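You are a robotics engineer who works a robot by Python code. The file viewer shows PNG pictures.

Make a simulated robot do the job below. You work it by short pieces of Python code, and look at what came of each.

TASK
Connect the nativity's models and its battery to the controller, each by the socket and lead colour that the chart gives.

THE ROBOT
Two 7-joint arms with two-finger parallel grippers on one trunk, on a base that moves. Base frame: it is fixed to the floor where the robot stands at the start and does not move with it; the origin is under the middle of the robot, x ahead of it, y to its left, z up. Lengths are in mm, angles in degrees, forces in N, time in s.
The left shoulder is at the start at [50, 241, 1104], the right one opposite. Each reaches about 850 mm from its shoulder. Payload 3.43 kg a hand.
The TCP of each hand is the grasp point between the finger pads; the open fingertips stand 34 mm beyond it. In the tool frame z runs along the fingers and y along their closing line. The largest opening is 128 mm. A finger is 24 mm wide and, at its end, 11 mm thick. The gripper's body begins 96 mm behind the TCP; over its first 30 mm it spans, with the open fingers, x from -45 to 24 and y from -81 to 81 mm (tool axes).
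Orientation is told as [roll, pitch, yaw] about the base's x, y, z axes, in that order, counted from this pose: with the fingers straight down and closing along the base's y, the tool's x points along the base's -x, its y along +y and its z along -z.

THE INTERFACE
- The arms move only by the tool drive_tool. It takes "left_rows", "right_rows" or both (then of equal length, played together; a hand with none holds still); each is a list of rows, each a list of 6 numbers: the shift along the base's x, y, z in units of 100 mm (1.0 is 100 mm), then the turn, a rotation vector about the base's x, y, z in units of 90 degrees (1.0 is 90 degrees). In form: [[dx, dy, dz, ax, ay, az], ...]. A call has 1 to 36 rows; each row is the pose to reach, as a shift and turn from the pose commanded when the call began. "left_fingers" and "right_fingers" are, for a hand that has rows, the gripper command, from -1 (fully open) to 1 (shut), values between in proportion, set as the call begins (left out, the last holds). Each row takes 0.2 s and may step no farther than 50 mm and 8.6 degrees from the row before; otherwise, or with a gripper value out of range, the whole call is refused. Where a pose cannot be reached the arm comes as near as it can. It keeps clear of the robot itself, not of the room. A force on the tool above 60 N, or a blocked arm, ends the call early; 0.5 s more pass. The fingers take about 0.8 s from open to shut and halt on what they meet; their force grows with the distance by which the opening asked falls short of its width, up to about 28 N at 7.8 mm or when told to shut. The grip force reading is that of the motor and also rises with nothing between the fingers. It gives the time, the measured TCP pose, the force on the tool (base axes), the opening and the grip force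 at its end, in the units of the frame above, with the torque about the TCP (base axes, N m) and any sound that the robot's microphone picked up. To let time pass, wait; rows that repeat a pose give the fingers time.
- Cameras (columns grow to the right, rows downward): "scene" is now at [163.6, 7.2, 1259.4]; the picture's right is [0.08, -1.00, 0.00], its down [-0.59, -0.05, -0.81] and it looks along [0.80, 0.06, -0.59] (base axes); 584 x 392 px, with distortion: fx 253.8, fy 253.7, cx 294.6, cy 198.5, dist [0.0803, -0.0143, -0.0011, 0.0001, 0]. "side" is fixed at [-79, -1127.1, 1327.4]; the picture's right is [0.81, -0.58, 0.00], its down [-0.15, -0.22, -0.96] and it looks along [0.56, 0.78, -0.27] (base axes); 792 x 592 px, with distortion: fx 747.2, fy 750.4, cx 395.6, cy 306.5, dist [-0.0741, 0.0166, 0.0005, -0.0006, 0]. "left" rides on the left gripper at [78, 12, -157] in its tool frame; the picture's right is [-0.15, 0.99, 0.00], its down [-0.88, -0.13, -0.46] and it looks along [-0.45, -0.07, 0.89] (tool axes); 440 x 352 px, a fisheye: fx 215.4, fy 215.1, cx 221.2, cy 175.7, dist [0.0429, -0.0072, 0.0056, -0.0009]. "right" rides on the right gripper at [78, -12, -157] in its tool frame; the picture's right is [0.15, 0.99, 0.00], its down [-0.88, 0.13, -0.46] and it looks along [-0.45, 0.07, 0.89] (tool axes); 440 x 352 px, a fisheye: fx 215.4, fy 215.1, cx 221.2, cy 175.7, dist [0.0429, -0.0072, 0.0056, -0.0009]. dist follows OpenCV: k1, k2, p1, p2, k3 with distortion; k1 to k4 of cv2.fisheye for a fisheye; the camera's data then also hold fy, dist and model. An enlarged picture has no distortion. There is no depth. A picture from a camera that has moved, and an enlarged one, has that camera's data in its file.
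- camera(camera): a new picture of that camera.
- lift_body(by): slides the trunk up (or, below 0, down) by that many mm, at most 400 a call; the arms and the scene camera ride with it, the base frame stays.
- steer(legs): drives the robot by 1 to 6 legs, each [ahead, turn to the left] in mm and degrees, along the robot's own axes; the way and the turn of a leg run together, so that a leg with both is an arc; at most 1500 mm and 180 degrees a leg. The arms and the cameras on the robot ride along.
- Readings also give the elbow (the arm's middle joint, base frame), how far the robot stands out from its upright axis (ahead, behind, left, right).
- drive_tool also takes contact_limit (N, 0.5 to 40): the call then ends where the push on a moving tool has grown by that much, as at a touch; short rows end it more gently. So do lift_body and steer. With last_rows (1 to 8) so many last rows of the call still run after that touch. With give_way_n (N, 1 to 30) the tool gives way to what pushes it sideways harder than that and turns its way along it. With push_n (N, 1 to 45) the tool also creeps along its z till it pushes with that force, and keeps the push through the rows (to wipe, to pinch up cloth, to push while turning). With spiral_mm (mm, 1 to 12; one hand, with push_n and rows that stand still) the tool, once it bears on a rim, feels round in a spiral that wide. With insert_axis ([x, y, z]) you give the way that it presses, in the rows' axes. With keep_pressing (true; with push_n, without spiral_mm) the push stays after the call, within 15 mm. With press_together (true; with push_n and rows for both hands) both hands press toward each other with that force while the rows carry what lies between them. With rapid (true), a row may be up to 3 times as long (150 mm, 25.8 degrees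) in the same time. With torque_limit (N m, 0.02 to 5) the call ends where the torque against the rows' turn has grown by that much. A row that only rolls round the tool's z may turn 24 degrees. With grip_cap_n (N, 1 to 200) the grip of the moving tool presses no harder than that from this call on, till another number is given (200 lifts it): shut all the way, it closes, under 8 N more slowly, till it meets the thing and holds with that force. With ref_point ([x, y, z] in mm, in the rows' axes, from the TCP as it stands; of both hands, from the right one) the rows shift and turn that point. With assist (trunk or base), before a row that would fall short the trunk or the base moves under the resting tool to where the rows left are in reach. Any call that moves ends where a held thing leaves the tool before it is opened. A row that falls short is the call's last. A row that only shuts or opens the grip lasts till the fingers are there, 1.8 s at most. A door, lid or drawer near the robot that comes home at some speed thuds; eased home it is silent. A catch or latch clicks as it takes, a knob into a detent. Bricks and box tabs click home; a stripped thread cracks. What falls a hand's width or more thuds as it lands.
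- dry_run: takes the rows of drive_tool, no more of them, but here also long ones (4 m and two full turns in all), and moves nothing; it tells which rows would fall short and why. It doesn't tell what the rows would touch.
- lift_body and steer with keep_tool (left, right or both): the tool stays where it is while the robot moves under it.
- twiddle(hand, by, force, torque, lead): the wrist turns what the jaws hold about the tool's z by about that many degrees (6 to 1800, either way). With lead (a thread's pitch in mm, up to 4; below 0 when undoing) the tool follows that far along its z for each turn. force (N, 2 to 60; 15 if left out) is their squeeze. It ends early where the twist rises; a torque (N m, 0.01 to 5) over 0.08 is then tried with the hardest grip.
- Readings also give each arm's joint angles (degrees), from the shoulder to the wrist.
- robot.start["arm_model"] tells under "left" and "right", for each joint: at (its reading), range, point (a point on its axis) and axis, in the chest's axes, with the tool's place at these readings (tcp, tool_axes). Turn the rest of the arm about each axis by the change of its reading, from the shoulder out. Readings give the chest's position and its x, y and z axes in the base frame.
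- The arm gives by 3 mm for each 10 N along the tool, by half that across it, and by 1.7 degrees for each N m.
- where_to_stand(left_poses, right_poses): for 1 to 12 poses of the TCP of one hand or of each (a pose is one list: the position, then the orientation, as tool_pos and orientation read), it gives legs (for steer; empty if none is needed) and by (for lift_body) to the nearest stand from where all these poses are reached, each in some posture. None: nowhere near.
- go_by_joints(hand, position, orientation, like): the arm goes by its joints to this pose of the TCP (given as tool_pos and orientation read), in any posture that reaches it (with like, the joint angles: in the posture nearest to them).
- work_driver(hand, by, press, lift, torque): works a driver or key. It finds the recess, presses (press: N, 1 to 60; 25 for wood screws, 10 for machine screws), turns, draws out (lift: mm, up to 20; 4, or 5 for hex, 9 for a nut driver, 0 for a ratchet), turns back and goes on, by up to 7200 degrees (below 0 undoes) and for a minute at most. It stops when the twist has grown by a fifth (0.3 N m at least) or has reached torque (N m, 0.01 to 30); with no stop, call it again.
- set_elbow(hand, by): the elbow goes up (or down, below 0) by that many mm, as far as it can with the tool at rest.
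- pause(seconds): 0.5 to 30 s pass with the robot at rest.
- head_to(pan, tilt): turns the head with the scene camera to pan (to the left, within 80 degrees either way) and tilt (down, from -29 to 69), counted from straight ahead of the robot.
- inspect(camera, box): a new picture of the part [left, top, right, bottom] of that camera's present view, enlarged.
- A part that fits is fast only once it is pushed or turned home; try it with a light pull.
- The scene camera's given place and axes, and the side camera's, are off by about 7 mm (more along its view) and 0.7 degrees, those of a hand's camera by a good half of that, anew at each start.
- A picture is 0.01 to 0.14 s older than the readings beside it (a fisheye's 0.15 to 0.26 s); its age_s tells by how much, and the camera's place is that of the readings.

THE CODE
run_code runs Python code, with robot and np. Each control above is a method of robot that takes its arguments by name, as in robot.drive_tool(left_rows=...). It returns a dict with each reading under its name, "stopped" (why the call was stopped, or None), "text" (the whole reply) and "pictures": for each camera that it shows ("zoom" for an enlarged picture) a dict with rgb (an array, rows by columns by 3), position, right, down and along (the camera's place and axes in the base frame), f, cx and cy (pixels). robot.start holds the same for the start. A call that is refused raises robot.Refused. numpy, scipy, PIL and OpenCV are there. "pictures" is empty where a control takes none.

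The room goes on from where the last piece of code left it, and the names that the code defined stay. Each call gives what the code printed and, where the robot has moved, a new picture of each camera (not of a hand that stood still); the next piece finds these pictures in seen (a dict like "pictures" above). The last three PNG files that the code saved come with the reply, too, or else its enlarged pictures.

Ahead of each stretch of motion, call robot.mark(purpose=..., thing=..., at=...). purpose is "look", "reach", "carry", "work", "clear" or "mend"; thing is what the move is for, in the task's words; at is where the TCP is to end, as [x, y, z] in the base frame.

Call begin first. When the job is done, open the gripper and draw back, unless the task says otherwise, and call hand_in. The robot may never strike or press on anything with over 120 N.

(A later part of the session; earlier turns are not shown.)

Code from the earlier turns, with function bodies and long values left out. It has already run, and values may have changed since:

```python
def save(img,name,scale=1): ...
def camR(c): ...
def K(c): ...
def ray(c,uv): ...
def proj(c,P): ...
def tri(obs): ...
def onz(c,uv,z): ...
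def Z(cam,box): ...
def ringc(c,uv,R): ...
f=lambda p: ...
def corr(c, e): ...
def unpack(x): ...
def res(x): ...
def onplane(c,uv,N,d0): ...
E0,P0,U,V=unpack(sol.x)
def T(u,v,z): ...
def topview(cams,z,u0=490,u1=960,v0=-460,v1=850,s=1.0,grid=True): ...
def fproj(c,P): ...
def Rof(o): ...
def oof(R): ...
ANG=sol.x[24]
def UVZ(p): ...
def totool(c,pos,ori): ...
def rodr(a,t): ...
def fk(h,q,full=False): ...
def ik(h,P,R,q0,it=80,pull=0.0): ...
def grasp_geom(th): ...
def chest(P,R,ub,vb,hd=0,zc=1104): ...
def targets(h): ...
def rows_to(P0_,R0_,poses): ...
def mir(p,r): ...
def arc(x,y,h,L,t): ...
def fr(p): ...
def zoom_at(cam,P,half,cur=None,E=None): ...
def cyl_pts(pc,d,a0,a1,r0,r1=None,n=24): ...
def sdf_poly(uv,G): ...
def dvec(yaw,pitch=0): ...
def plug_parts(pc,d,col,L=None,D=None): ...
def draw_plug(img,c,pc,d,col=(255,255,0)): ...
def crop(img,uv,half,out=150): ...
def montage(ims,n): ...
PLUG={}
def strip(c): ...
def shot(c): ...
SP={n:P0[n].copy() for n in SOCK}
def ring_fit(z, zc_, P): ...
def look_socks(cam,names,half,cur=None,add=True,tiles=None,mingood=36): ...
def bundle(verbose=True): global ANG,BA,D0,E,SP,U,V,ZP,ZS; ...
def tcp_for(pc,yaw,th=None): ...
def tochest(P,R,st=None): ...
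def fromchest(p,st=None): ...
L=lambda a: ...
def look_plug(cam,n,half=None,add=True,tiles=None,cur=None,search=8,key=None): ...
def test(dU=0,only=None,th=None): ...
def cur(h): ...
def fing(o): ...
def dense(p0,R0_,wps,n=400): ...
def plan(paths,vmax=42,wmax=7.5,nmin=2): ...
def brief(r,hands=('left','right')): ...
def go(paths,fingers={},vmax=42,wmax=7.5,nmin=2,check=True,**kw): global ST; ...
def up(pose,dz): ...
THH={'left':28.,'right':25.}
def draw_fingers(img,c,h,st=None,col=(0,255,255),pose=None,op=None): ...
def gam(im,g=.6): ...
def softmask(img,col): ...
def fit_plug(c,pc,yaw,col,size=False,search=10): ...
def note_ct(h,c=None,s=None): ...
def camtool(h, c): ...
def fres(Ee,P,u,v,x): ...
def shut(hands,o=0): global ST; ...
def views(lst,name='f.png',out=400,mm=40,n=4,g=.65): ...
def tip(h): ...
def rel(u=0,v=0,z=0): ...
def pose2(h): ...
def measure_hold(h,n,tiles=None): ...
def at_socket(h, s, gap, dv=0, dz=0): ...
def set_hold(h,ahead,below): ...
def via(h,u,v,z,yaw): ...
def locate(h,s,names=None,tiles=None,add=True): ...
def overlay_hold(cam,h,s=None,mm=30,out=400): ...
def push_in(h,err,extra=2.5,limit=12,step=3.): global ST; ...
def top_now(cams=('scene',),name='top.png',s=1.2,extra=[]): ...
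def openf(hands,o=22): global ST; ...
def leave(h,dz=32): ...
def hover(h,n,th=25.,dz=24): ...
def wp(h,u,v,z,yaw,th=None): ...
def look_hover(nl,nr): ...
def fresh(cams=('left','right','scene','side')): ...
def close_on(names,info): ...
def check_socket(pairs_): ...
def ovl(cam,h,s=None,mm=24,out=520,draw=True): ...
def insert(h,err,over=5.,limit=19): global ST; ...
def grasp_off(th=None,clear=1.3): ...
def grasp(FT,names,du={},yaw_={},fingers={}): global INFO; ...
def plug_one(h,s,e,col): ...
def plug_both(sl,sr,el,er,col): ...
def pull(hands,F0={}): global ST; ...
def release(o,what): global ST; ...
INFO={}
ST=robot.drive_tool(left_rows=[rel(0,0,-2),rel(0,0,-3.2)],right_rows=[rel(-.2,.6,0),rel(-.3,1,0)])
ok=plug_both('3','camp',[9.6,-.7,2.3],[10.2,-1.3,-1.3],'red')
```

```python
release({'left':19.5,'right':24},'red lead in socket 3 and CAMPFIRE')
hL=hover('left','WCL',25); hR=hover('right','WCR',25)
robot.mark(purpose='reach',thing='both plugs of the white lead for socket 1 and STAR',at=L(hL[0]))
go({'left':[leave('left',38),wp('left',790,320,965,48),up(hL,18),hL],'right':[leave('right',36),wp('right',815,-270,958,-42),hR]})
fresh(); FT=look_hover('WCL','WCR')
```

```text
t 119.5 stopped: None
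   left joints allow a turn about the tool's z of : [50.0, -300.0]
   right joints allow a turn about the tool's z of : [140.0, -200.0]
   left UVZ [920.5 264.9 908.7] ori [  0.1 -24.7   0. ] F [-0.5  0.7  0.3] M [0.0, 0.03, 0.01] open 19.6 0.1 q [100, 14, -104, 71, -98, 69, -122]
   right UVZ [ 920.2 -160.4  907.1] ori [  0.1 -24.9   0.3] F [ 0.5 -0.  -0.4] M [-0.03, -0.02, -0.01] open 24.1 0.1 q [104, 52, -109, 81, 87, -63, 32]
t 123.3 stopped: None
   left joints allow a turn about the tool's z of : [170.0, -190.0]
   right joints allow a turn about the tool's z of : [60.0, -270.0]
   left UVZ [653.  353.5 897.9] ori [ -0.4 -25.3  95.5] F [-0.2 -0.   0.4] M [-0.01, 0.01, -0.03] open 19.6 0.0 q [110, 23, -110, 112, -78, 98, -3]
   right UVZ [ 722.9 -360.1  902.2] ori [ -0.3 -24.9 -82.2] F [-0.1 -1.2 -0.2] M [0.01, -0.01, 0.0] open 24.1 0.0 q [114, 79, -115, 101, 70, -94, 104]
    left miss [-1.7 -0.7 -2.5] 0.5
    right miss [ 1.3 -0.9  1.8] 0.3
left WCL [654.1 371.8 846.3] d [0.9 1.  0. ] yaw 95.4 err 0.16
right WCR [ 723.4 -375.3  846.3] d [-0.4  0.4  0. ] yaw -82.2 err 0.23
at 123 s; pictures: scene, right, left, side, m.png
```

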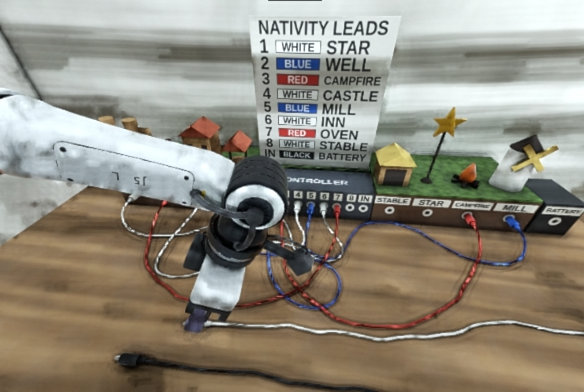

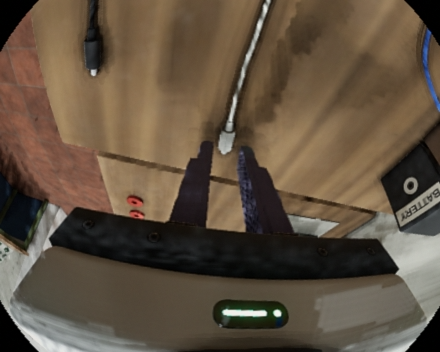

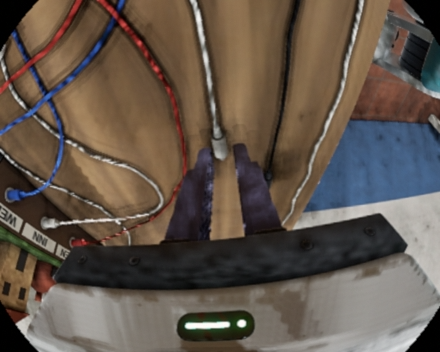

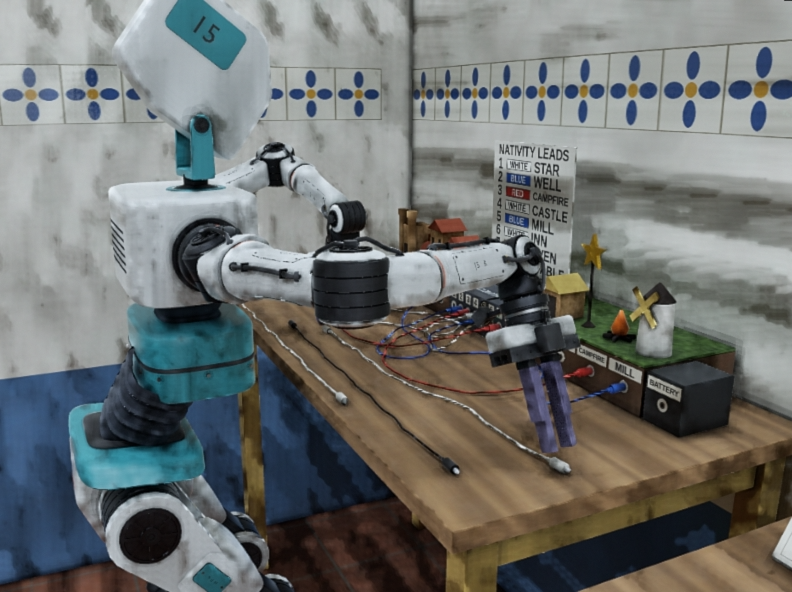

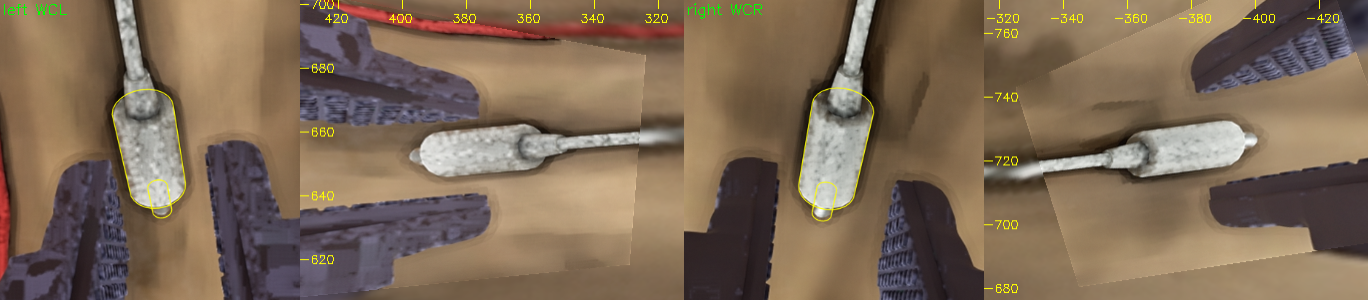

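```python
def grasp(FT,names,du={},yaw_={},fingers={},hz=24):
    global INFO
    paths={}; info={}
    for h,ft in FT.items():
        p,R,p2,R2=pose2(h); g=tcp_for(ft['P']+U*du.get(h,0),yaw_.get(h,ft['yaw']),THH[h]); off=p-p2; off[2]*=.5
        off[2]+=.55*((p[2]+p2[2])/2-(g[0][2]+hz))
        paths[h]=[(g[0]+off+[0,0,13],g[1]),(g[0]+off,g[1])]; info[h]=g
    INFO=info
    r=go(paths,fingers,vmax=12,contact_limit=5)
    if r['stopped'] or any(abs(r[h+'_ft_force'][2])>2.8 for h in FT): print('TOUCH before closing'); fresh(); return False
    if any(cur(h)[0][2]-info[h][0][2]>2.2 for h in FT): print('HIGH'); fresh(); return False
    close_on(names,info); return all(11<ST[h+'_opening']<14.2 for h in FT)
if grasp(FT,{'left':'WCL','right':'WCR'}):
    pL=at_socket('left','1',19); pR=at_socket('right','star',19)
    robot.mark(purpose='carry',thing='white lead to socket 1 and STAR',at=L(pL[0]))
    go({'left':[via('left',660,350,925,88),via('left',760,338,980,45),via('left',862,330,950,8),pL],'right':[via('right',725,-325,925,-78),via('right',775,-170,975,-42),via('right',862,-82,945,-8),pR]},vmax=38)
    ERR=check_socket([('left','1'),('right','star')])
```

```text
t 124.9 stopped: None
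   left joints allow a turn about the tool's z of : [170.0, -190.0]
   right joints allow a turn about the tool's z of : [60.0, -280.0]
   left UVZ [656.1 355.6 877.2] ori [  0.2 -24.8  95.2] F [-0.3 -0.1 -0.6] M [0.0, -0.02, -0.02] open 19.6 0.0 q [108, 23, -111, 111, -81, 96, -3]
   right UVZ [ 721.8 -357.6  877.2] ori [  0.3 -24.9 -82.3] F [ 0.6 -0.3 -0.8] M [0.01, 0.01, 0.0] open 24.1 0.0 q [111, 79, -116, 101, 69, -90, 106]
    left miss [ 0.8 -0.5  2.4] 0.3
    right miss [-0.4  1.6 -0.2] 0.3
t 125.7 stopped: None
   left_mean force : [0.0, -0.11, -0.12]
   right_mean force : [-0.14, -0.17, 0.05]
   left joints allow a turn about the tool's z of : [170.0, -190.0]
   right joints allow a turn about the tool's z of : [60.0, -280.0]
   left UVZ [656.  355.4 877.1] ori [  0.2 -24.8  95.2] F [-0.1  0.6  0.1] M [-0.04, 0.0, 0.0] open 12.3 28.0 q [108, 23, -111, 111, -81, 96, -3]
   right UVZ [ 721.7 -357.6  877.1] ori [  0.2 -24.9 -82.3] F [0.4 0.2 0.6] M [-0.02, -0.01, -0.01] open 12.7 28.3 q [111, 79, -116, 101, 69, -90, 106]
left below 30.7 plan 30.1
right below 31.0 plan 30.1
t 129.4 stopped: None
   left joints allow a turn about the tool's z of : [50.0, -300.0]
   right joints allow a turn about the tool's z of : [120.0, -220.0]
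   left UVZ [902.  328.8 908.1] ori [  0.3 -25.6   0.1] F [ 0.7 -0.3 -0.6] M [-0.0, 0.02, 0.01] open 12.3 27.9 q [101, 26, -104, 83, -101, 68, -122]
   right UVZ [901.7 -74.  909.6] ori [ -0.1 -25.2  -0.1] F [-1.  0.  0.] M [0.01, -0.01, 0.0] open 12.7 28.4 q [104, 46, -107, 90, 81, -66, 48]
    left miss [-1.1 -0.2 -1.5] 0.7
    right miss [-1.4  0.3 -0.3] 0.3
left 1 rings [] shift [0. 0. 0.] sd [2. 2. 2.] rot [0.0, 0.0] rms 0.0
   socket - pin tip: camera [10.2 -0.9  1. ]  by reading [10.8 -0.1  1.1]  plug yaw,pitch 0.2 0.4
right star rings ['8', 'IN', 'stable'] shift [ 1.7 -0.6  0.4] sd [0.7 0.4 0.5] rot [-0.03, -0.02] rms 0.27
   socket - pin tip: camera [12.3  1.   0.8]  by reading [11.2 -0.2  0.2]  plug yaw,pitch -0.2 0.3
at 129 s; pictures: scene, right, left, side, m.png
```

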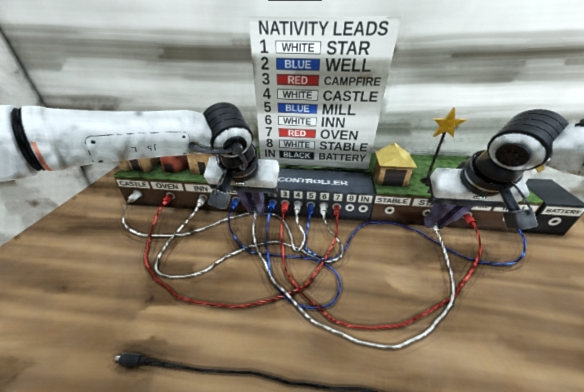

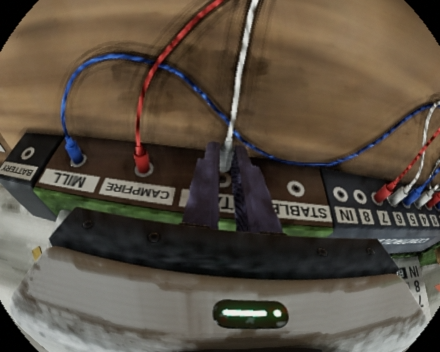

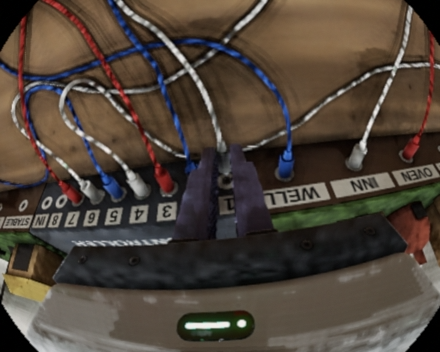

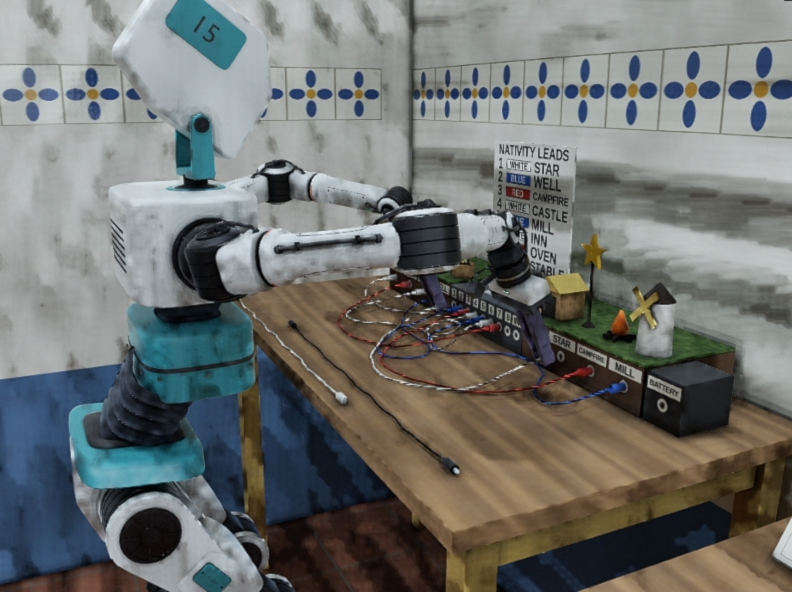

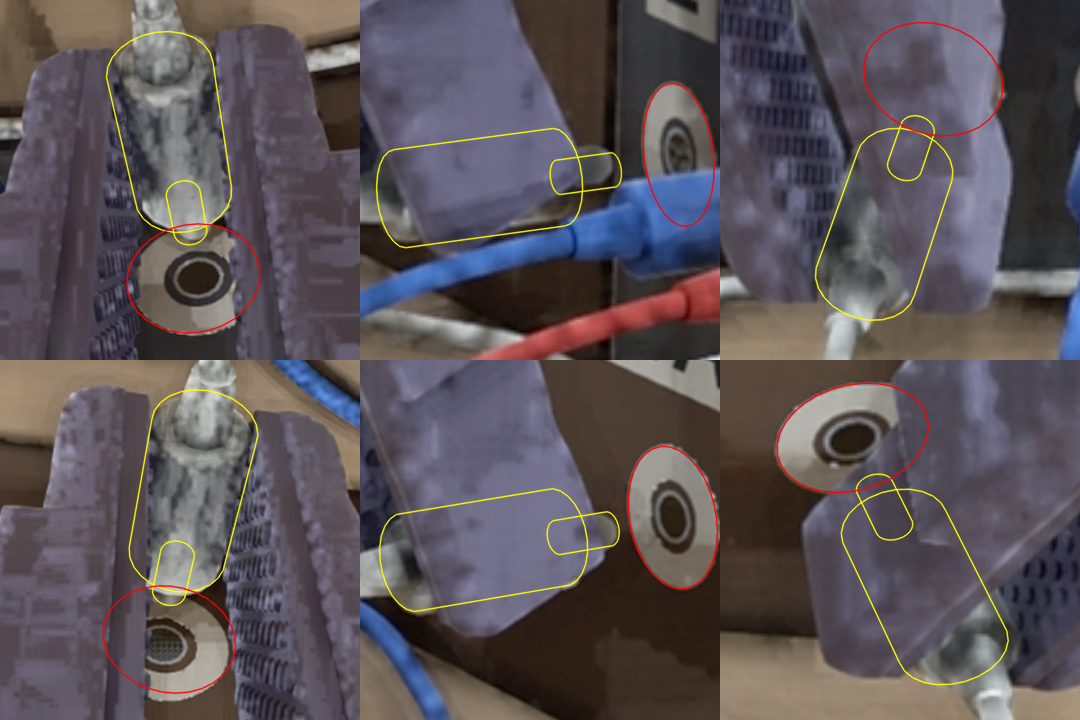

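```python
ok=plug_both('1','star',[10.8,-.5,.3],[12.4,.9,.3],'white'); print(ok)
fresh(); top_now(('side',),s=1.2)
for th in (25,28):
    gl=tcp_for(PLUG['WDL']['P'],PLUG['WDL']['yaw'],th); gr=tcp_for(PLUG['WDR']['P'],PLUG['WDR']['yaw'],th)
    kl=tcp_for(SP['8']-U*7,ANG,th); kr=tcp_for(SP['stable']-U*7,ANG,th)
    g2l=tcp_for(PLUG['KL']['P'],PLUG['KL']['yaw'],th); g2r=tcp_for(PLUG['KR']['P'],PLUG['KR']['yaw'],th)
    k2l=tcp_for(SP['IN']-U*7,ANG,th); k2r=tcp_for(SP['batt']-U*7,ANG,th)
    sl=[leave('left',38),wp('left',740,540,965,45,th),up(gl,24),gl,up(gl,50),wp('left',700,450,985,50,th),wp('left',760,330,965,35,th),wp('left',760,330,965,35,th),wp('left',850,130,950,5,th),kl,wp('left',750,280,965,45,th),up(g2l,24),g2l,up(g2l,50),wp('left',760,200,980,40,th),(k2l[0]-U*30,k2l[1]),k2l]
    sr=[leave('right',38),wp('right',730,-50,965,-45,th),up(gr,24),gr,up(gr,50),wp('right',730,0,985,-40,th),(kr[0]-U*30,kr[1]),kr,wp('right',750,-200,965,-45,th),up(g2r,24),up(g2r,24),up(g2r,24),g2r,up(g2r,50),wp('right',760,-325,975,-40,th),(k2r[0]-U*30,k2r[1]),k2r]
    for a,b in ((0,10),(0,17)):
        try: print(th,b,robot.dry_run(left_rows=rows_to(*cur('left'),sl[a:b]),right_rows=rows_to(*cur('right'),sr[a:b]))['text'])
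        except robot.Refused as ex: print(ex)
```

```text
t 131.1 stopped: None
   left joints allow a turn about the tool's z of : [40.0, -300.0]
   heard : snap
   left UVZ [923.4 329.2 909.2] ori [  0.4 -24.6  -0.2] F [-12.8   2.    1.4] M [0.03, 0.32, 0.09] open 12.0 28.8 q [100, 23, -103, 74, -98, 69, -128]
   moved [21.5  0.4  1.1] of 25.8
t 133.0 stopped: None
   right joints allow a turn about the tool's z of : [130.0, -210.0]
   heard : snap
   right UVZ [923.5 -72.8 909.3] ori [ -0.2 -24.2   0. ] F [-12.2   0.1   0.3] M [0.01, 0.33, 0.0] open 12.7 28.0 q [103, 42, -107, 82, 84, -65, 44]
   moved [22.6  2.6 -0.5] of 27.4
t 133.9 stopped: None
   left joints allow a turn about the tool's z of : [40.0, -300.0]
   right joints allow a turn about the tool's z of : [130.0, -210.0]
   left UVZ [924.  329.1 908.1] ori [  0.2 -25.6  -0.2] F [ 6.2  1.  -0.5] M [0.05, -0.14, 0.0] open 12.0 27.6 q [101, 24, -104, 77, -99, 67, -126]
   right UVZ [923.8 -73.6 908.9] ori [ -0.1 -25.3  -0.2] F [ 2.3  0.9 -0.4] M [0.01, -0.07, 0.01] open 12.7 28.1 q [103, 43, -107, 84, 82, -65, 46]
   pull N, gave mm {'left': (6.2, 0.5), 'right': (2.3, 0.3)}
True
25 10 every row is in reach
25 17 left hand would fall short: row 16, 17 (row 16: the arm would meet the robot's body; short by 5.0 mm and 1.0 degrees; no clear posture reaches the last pose from here; it does with the base 100.0 mm ahead and 0.0 to the left; it does with the tool turned by [-3.0, -15.0, 0.0] degrees about the base axes; with assist the robot looks for a place from which the rows are in reach)
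28 10 every row is in reach
28 17 left hand would fall short: row 17 (row 17: the arm would meet the robot's body; short by 25.0 mm and 0.0 degrees; no clear posture reaches the last pose from here; it does with the base 100.0 mm ahead and 0.0 to the left; it does with the tool turned by [-3.0, -15.0, 0.0] degrees about the base axes; with assist the robot looks for a place from which the rows are in reach)
at 134 s; pictures: scene, right, left, side, top.png
```

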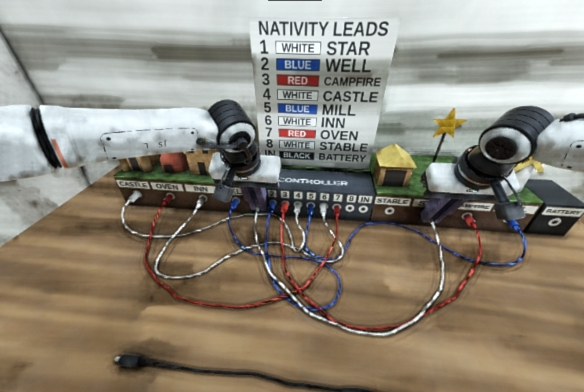

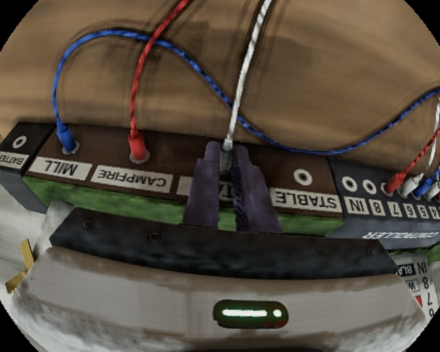

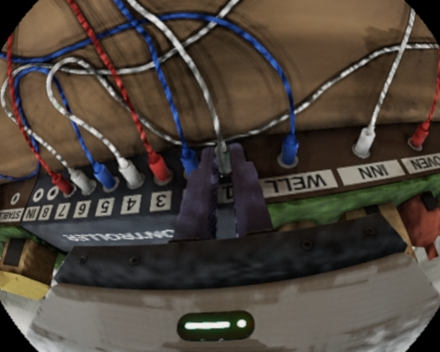

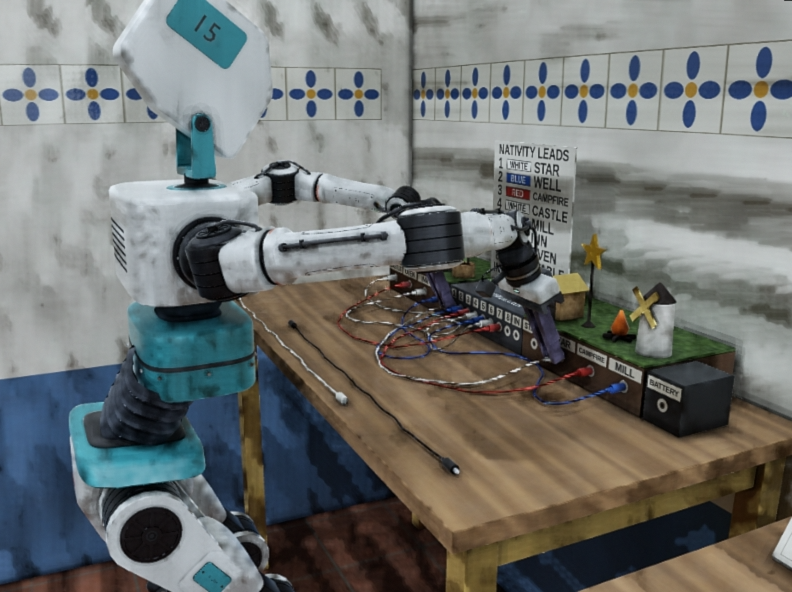

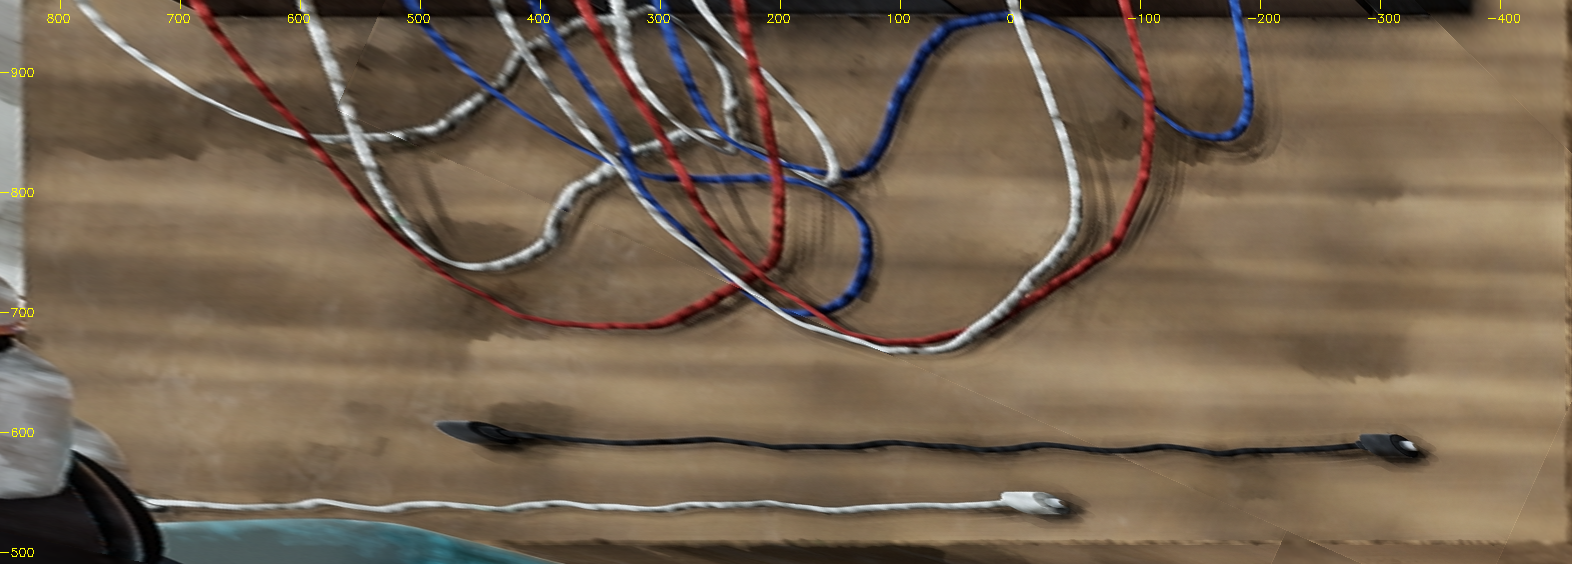

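```python
release({'left':20,'right':24},'white lead in socket 1 and STAR')
hL=hover('left','WDL',27); hR=hover('right','WDR',25)
robot.mark(purpose='reach',thing='both plugs of the white lead for socket 8 and STABLE',at=L(hR[0]))
go({'left':[leave('left',38),wp('left',740,540,970,45),up(hL,18),hL],'right':[leave('right',38),wp('right',730,-45,965,-45),up(hR,18),hR]},{'left':20})
fresh(); FT=look_hover('WDL','WDR'); print(ST['left_elbow'],ST['right_elbow'])
```

```text
t 134.7 stopped: None
   left joints allow a turn about the tool's z of : [40.0, -300.0]
   right joints allow a turn about the tool's z of : [130.0, -210.0]
   left UVZ [921.4 328.2 908.6] ori [  0.2 -25.3  -0.2] F [-0.3  0.3 -0.5] M [0.0, 0.0, -0.02] open 20.1 0.1 q [101, 24, -104, 77, -99, 67, -126]
   right UVZ [922.1 -73.1 910.3] ori [ -0.1 -25.3  -0.2] F [ 0.3 -0.5  0.2] M [-0.02, -0.01, -0.02] open 23.7 0.1 q [103, 43, -107, 84, 82, -65, 46]
t 138.7 stopped: None
   left joints allow a turn about the tool's z of : [100.0, -240.0]
   right joints allow a turn about the tool's z of : [20.0, -360.0]
   left UVZ [541.1 720.8 902.5] ori [ -0.3 -27.   90.3] F [ 0.3 -0.  -0.6] M [0.01, -0.02, 0.03] open 20.1 0.0 q [118, 105, -112, 132, -118, 109, -70]
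   right UVZ [541.2  -0.3 900.9] ori [  0.3 -25.  -89.8] F [ 0.8 -0.6  0.1] M [-0.02, -0.02, 0.0] open 23.7 0.0 q [154, 0, -139, 139, 132, -51, 173]
    left miss [1.2 0.3 2.3] 0.3
    right miss [2.2 1.4 0.5] 0.3
left WDL [540.3 737.3 846.3] d [ 0.4 -0.2  0. ] yaw 90.0 err 0.16
right WDR [539.4 -17.8 846.3] d [0.3 0.6 0. ] yaw -90.2 err 0.21
[390.9, 667.9, 1066.1] [477.4, -129.4, 1374.0]
at 139 s; pictures: scene, right, left, side, m.png
```

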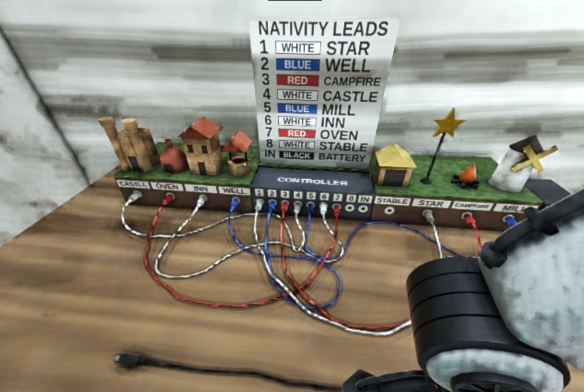

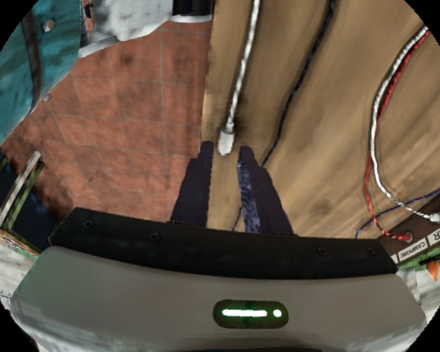

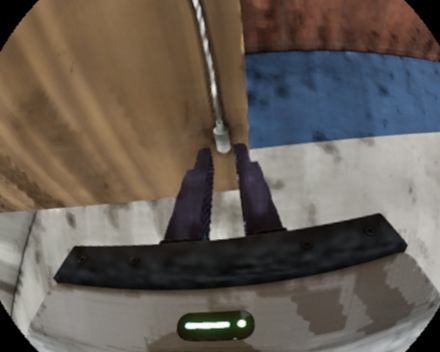

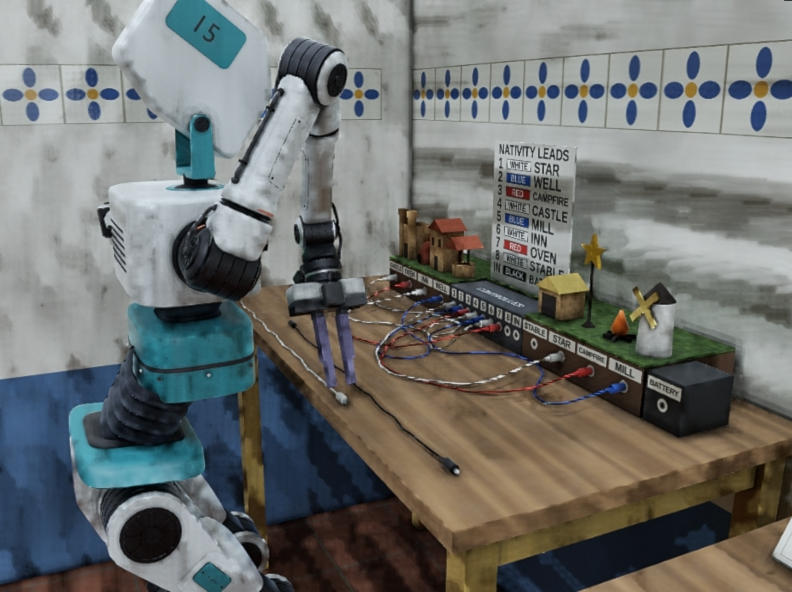

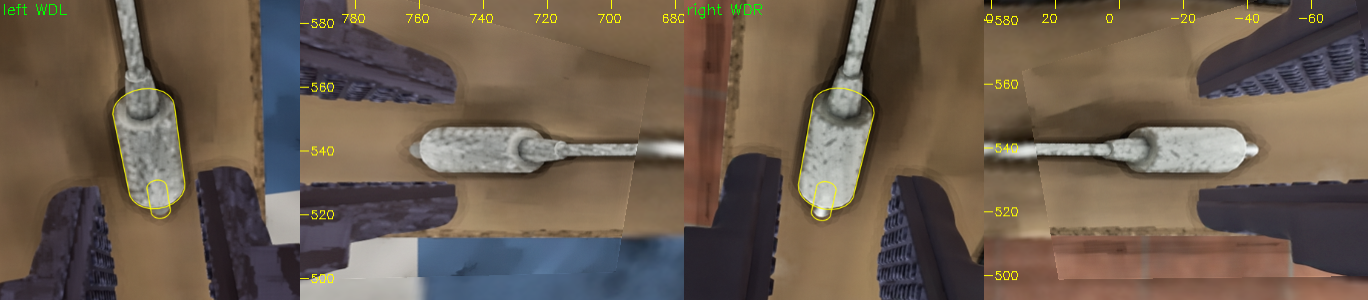

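```python
if grasp(FT,{'left':'WDL','right':'WDR'}):
    pR=at_socket('right','stable',19)
    robot.mark(purpose='carry',thing='white lead to STABLE and socket 8',at=L(pR[0]))
    pth={'left':[via('left',565,695,950,78),via('left',650,610,1045,50),via('left',740,450,1030,35),via('left',800,310,975,25)],'right':[via('right',565,5,950,-75),via('right',665,10,1040,-42),via('right',790,10,1010,-15),via('right',870,10,945,-3),pR]}
    go(pth,vmax=38)
    ERR=check_socket([('right','stable')])
```

```text
t 140.2 stopped: None
   left joints allow a turn about the tool's z of : [100.0, -240.0]
   right joints allow a turn about the tool's z of : [10.0, -360.0]
   left UVZ [539.4 721.3 877. ] ori [  0.2 -27.1  89.9] F [0.2 0.4 0.6] M [-0.01, -0.02, -0.01] open 20.1 0.1 q [116, 105, -115, 132, -120, 105, -68]
   right UVZ [540.1  -1.1 877. ] ori [ -0.3 -25.  -90. ] F [-0.3 -0.4  0. ] M [-0.01, -0.0, 0.0] open 23.7 0.1 q [152, -6, -143, 138, 133, -44, 173]
    left miss [-0.5  1.2 -0.6] 0.2
    right miss [-0.7 -2.2  0.1] 0.3
t 140.8 stopped: None
   left_mean force : [0.14, -0.03, -0.14]
   right_mean force : [-0.09, -0.19, -0.13]
   left joints allow a turn about the tool's z of : [100.0, -240.0]
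   right joints allow a turn about the tool's z of : [10.0, -360.0]
   left UVZ [539.4 721.3 876.9] ori [  0.1 -27.1  90.1] F [ 0.2 -0.4 -0.6] M [-0.01, -0.01, -0.02] open 12.7 28.4 q [116, 105, -115, 131, -120, 105, -68]
   right UVZ [540.1  -1.1 876.9] ori [ -0.3 -25.  -90. ] F [ 0.1 -0.1  0.4] M [0.04, -0.04, 0.01] open 12.4 28.0 q [152, -6, -143, 138, 133, -44, 173]
left below 30.2 plan 29.9
right below 30.4 plan 30.1
t 144.8 stopped: None
   left joints allow a turn about the tool's z of : [90.0, -260.0]
   right joints allow a turn about the tool's z of : [110.0, -230.0]
   left UVZ [799.4 309.7 975.4] ori [  0.2 -26.9  24.7] F [ 0.5 -1.   0.1] M [-0.01, 0.01, 0.0] open 12.7 28.2 q [110, 25, -99, 102, -99, 90, -82]
   right UVZ [902.5  10.2 909.1] ori [  0.3 -24.7  -0.2] F [-0.3 -0.6 -0.2] M [-0.04, -0.03, 0.01] open 12.4 28.2 q [114, 31, -123, 87, 91, -57, 58]
    left miss [-0.6 -0.3  0.4] 0.3
    right miss [-0.5 -0.5 -0.2] 0.4
right stable rings ['8', 'IN'] shift [1.1 0.1 2.2] sd [1.  0.5 0.8] rot [0.02, -0.01] rms 0.38
   socket - pin tip: camera [11.4  0.9  1.1]  by reading [10.7  0.3  0.4]  plug yaw,pitch -0.1 -0.4
at 145 s; pictures: scene, right, left, side, m.png
```

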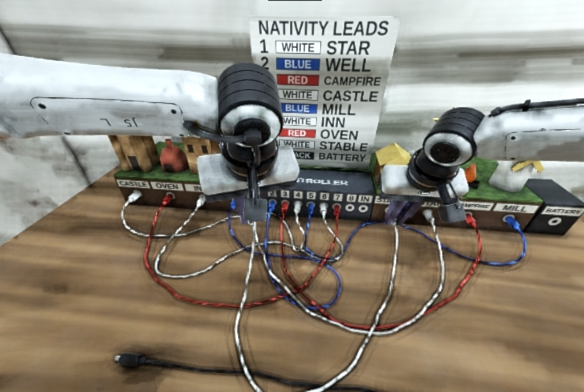

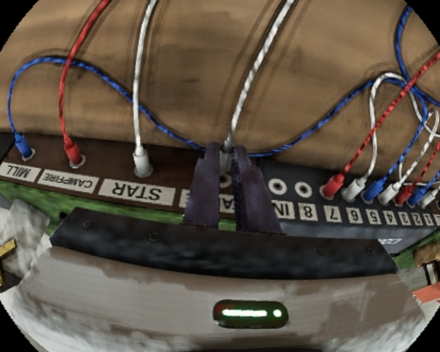

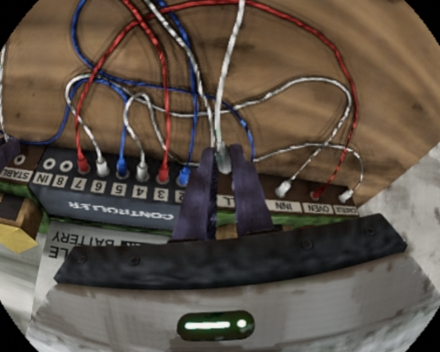

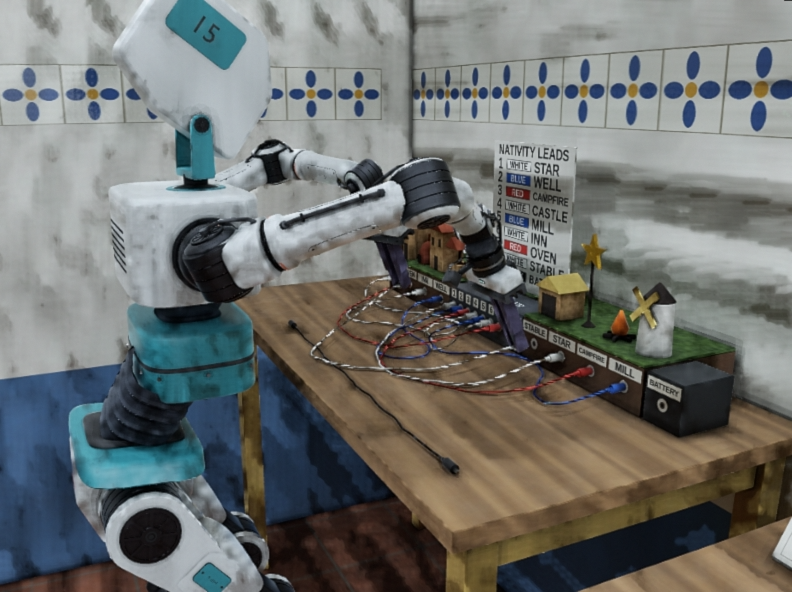

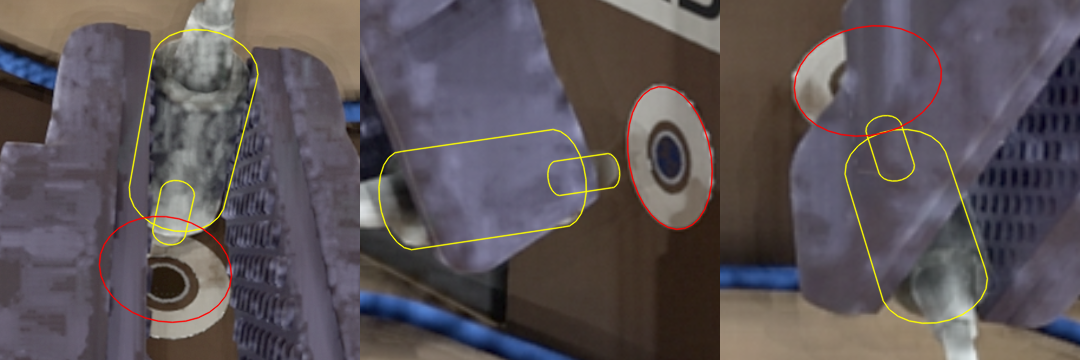

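```python
ok=plug_one('right','stable',[11.3,.8,.6],'white'); print(ok)
fresh(); tiles=[]
for cam,n in (('side','KR'),('side','KL'),('scene','KL')): look_plug(cam,n,add=False,tiles=tiles,search=14)
save(np.hstack(tiles),'m.png'); top_now(('side',))
```

```text
t 146.7 stopped: None
   right joints allow a turn about the tool's z of : [120.0, -220.0]
   heard : snap
   right UVZ [923.6  12.5 907.7] ori [  0.1 -24.   -0.1] F [-10.1  -0.7   1.3] M [-0.03, 0.24, -0.05] open 12.4 27.4 q [112, 28, -121, 80, 94, -58, 53]
   moved [21.1  2.3 -1.4] of 26.3
t 147.6 stopped: None
   right joints allow a turn about the tool's z of : [120.0, -220.0]
   right UVZ [923.   11.  909.5] ori [  0.3 -25.   -0.1] F [ 4.7  0.5 -2.2] M [0.04, -0.05, 0.04] open 12.4 28.1 q [112, 29, -122, 82, 92, -57, 55]
   pull N, gave mm {'right': (4.7, -0.7)}
True
side KR [ 586.3 -310.3  846.3] d [0.1 1.4 0. ] yaw -91.8 err 0.38
side KL [597.8 443.7 846.3] d [ 0.2 -1.2 -0. ] yaw 85.7 err 0.36
scene KL [597.6 444.2 846.3] d [ 0.  -0.7  0. ] yaw 87.7 err 0.32
at 148 s; pictures: scene, right, side, m.png, top.png
```

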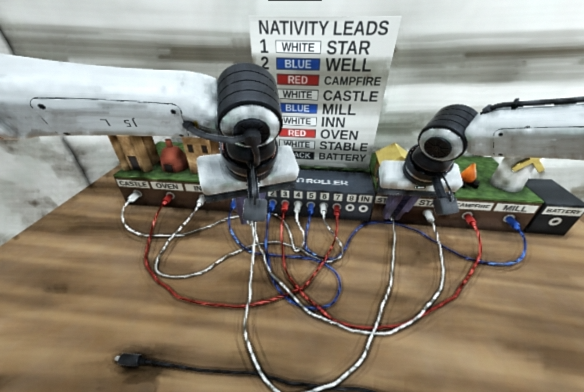

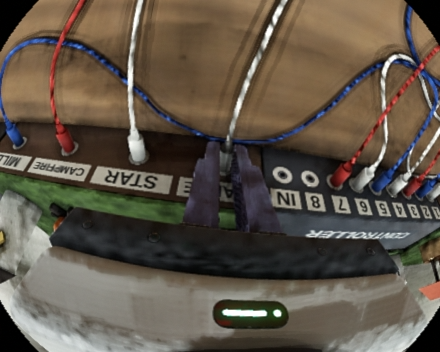

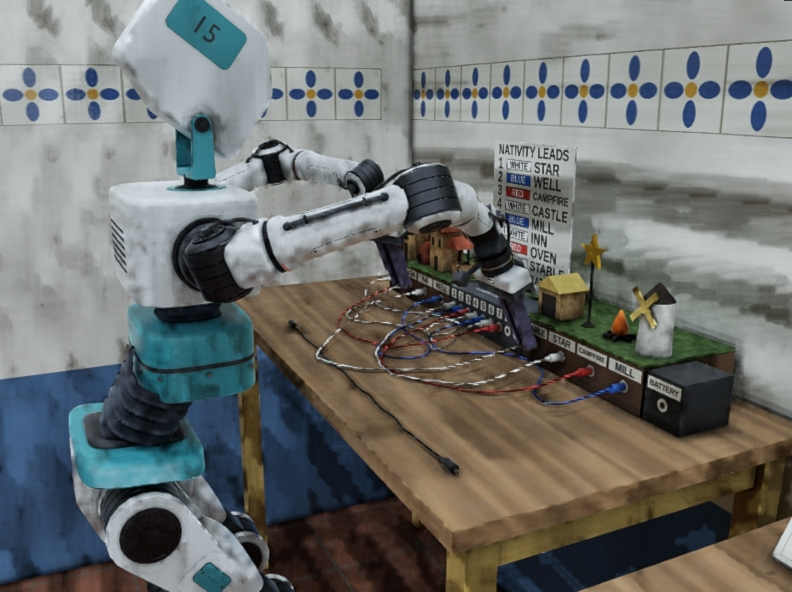

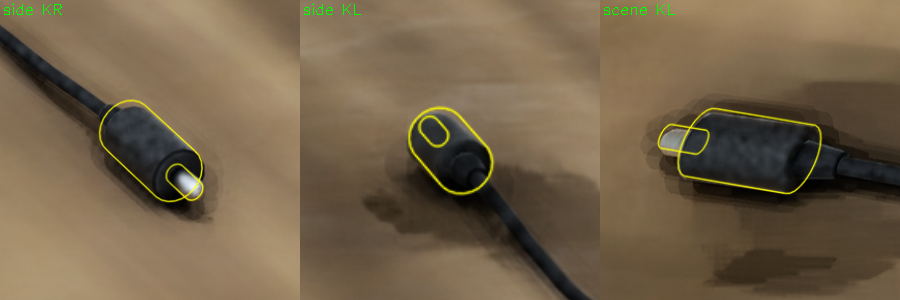

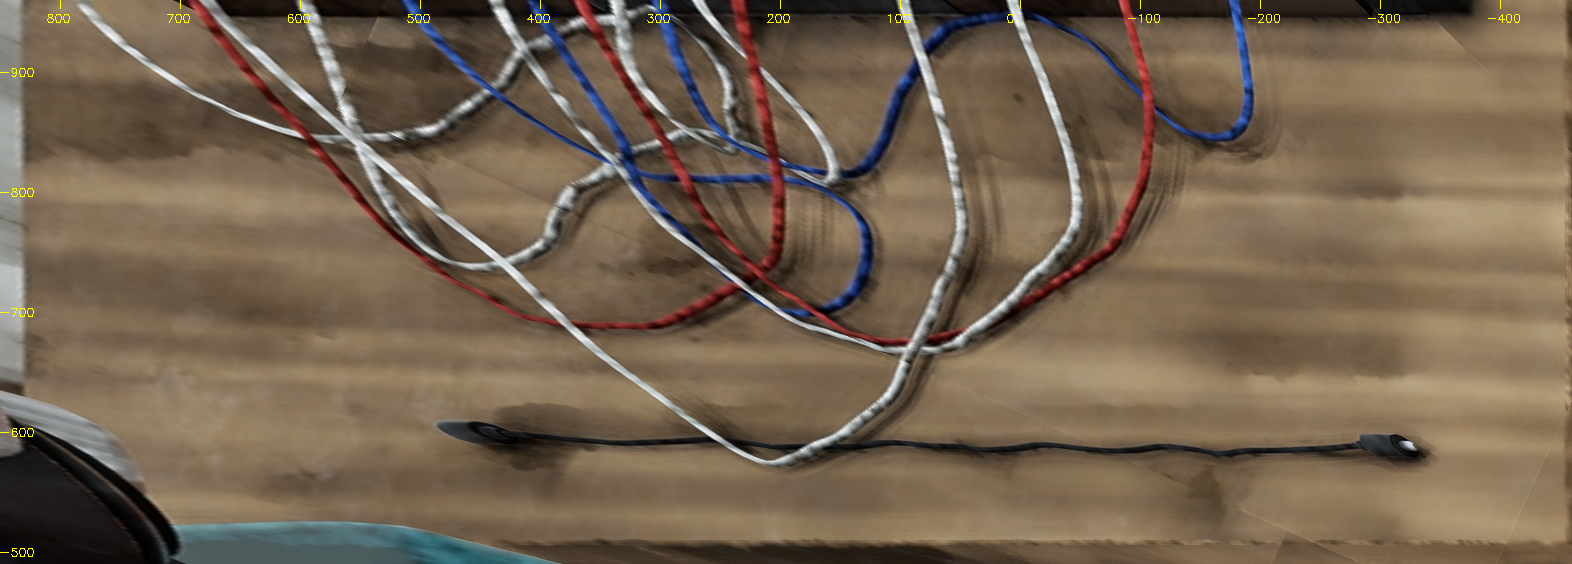

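```python
release({'right':24},'white plug in STABLE')
hR=hover('right','KR',25); pL=at_socket('left','8',19)
robot.mark(purpose='carry',thing='white plug to socket 8, while the right hand goes on to the black lead',at=L(pL[0]))
go({'left':[via('left',825,220,972,15),via('left',865,120,950,4),pL],'right':[leave('right',38),wp('right',770,-170,965,-42),up(hR,18),hR]},vmax=40)
ERR=check_socket([('left','8')])
```

```text
t 148.5 stopped: None
   right joints allow a turn about the tool's z of : [120.0, -220.0]
   right UVZ [923.5  11.5 908.3] ori [  0.3 -25.   -0.1] F [-0.4 -0.2 -0.6] M [-0.03, -0.03, 0.01] open 24.2 0.1 q [112, 29, -122, 82, 92, -57, 55]
t 152.4 stopped: None
   left joints allow a turn about the tool's z of : [50.0, -290.0]
   right joints allow a turn about the tool's z of : [40.0, -290.0]
   left UVZ [902.6 102.9 908.9] ori [ -0.4 -27.3   0.1] F [-0.2 -0.5 -0.1] M [-0.03, 0.0, 0.01] open 12.7 27.7 q [97, -11, -100, 52, -102, 72, -115]
   right UVZ [ 584.6 -295.5  900.7] ori [  0.1 -25.1 -91.2] F [-0.6  0.9 -0.2] M [0.03, 0.04, 0.0] open 24.2 0.0 q [122, 96, -118, 133, 70, -111, 126]
    left miss [-0.3 -1.9 -0.2] 0.5
    right miss [-1.9 -0.5  0.3] 0.1
left 8 rings [] shift [0. 0. 0.] sd [2. 2. 2.] rot [0.0, 0.0] rms 0.0
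   socket - pin tip: camera [10.4  2.  -0.1]  by reading [10.2  2.1  0. ]  plug yaw,pitch -0.1 0.3
at 152 s; pictures: scene, right, left, side, m.png
```

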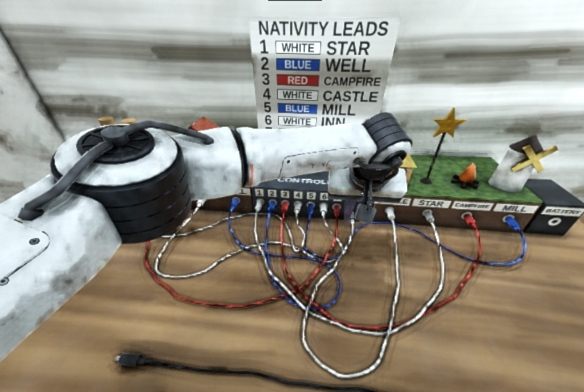

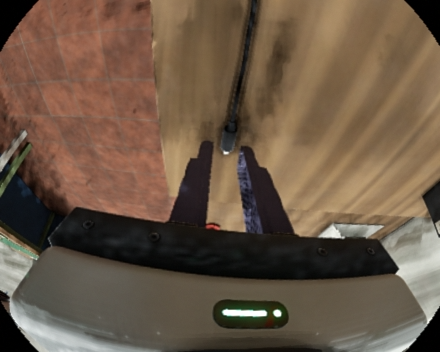

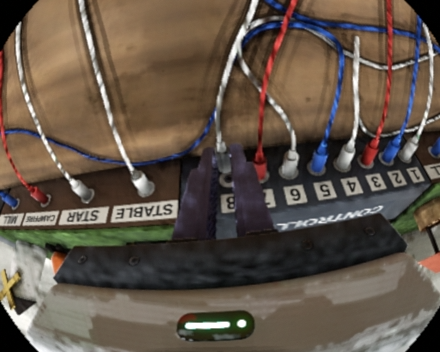

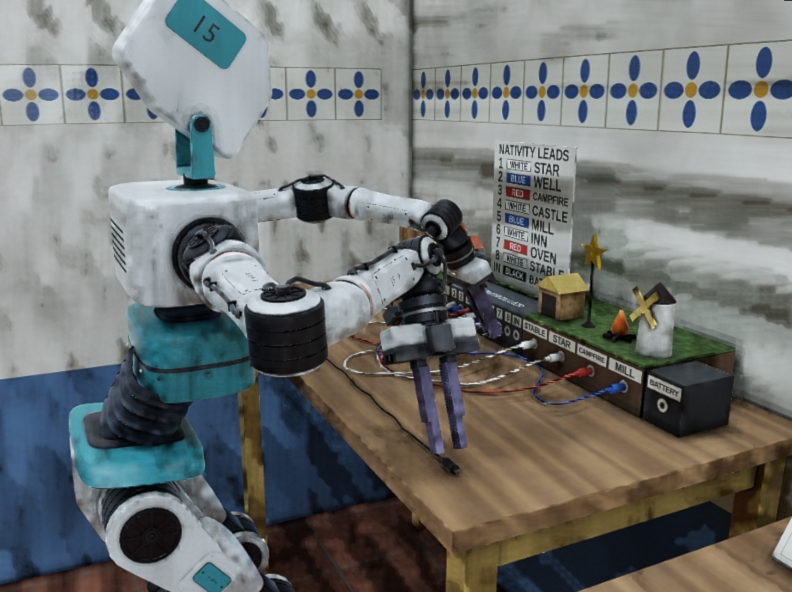

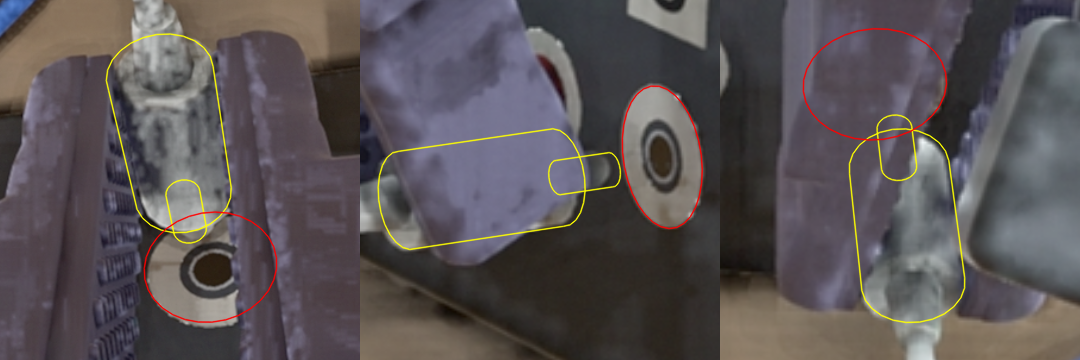

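```python
t=robot.dry_run(left_rows=[rel(10,2,0),rel(20,2,0),rel(26,2,0),rel(30,2,0)])['text']; print(t)
if 'every' in t or 'row 4 (' in t and 'row 3' not in t:
    ok=plug_one('left','8',[11.,2.1,0.],'white'); print(ok)
```

```text
every row is in reach
t 154.1 stopped: None
   left joints allow a turn about the tool's z of : [40.0, -300.0]
   heard : snap
   left UVZ [923.6 105.2 909.5] ori [  0.1 -26.4  -0.2] F [-11.3   1.6   2.3] M [0.05, 0.29, 0.06] open 12.7 27.9 q [95, -15, -99, 40, -101, 72, -124]
   moved [21.   2.4  0.6] of 26.0
t 154.8 stopped: None
   left joints allow a turn about the tool's z of : [50.0, -300.0]
   left UVZ [921.9 106.2 908.5] ori [ -0.2 -27.5  -0.2] F [ 3.8 -2.   0.1] M [-0.07, -0.09, -0.08] open 12.7 28.0 q [96, -14, -99, 44, -102, 71, -121]
   pull N, gave mm {'left': (3.8, -1.7)}
True
at 155 s; pictures: scene, left, side
```

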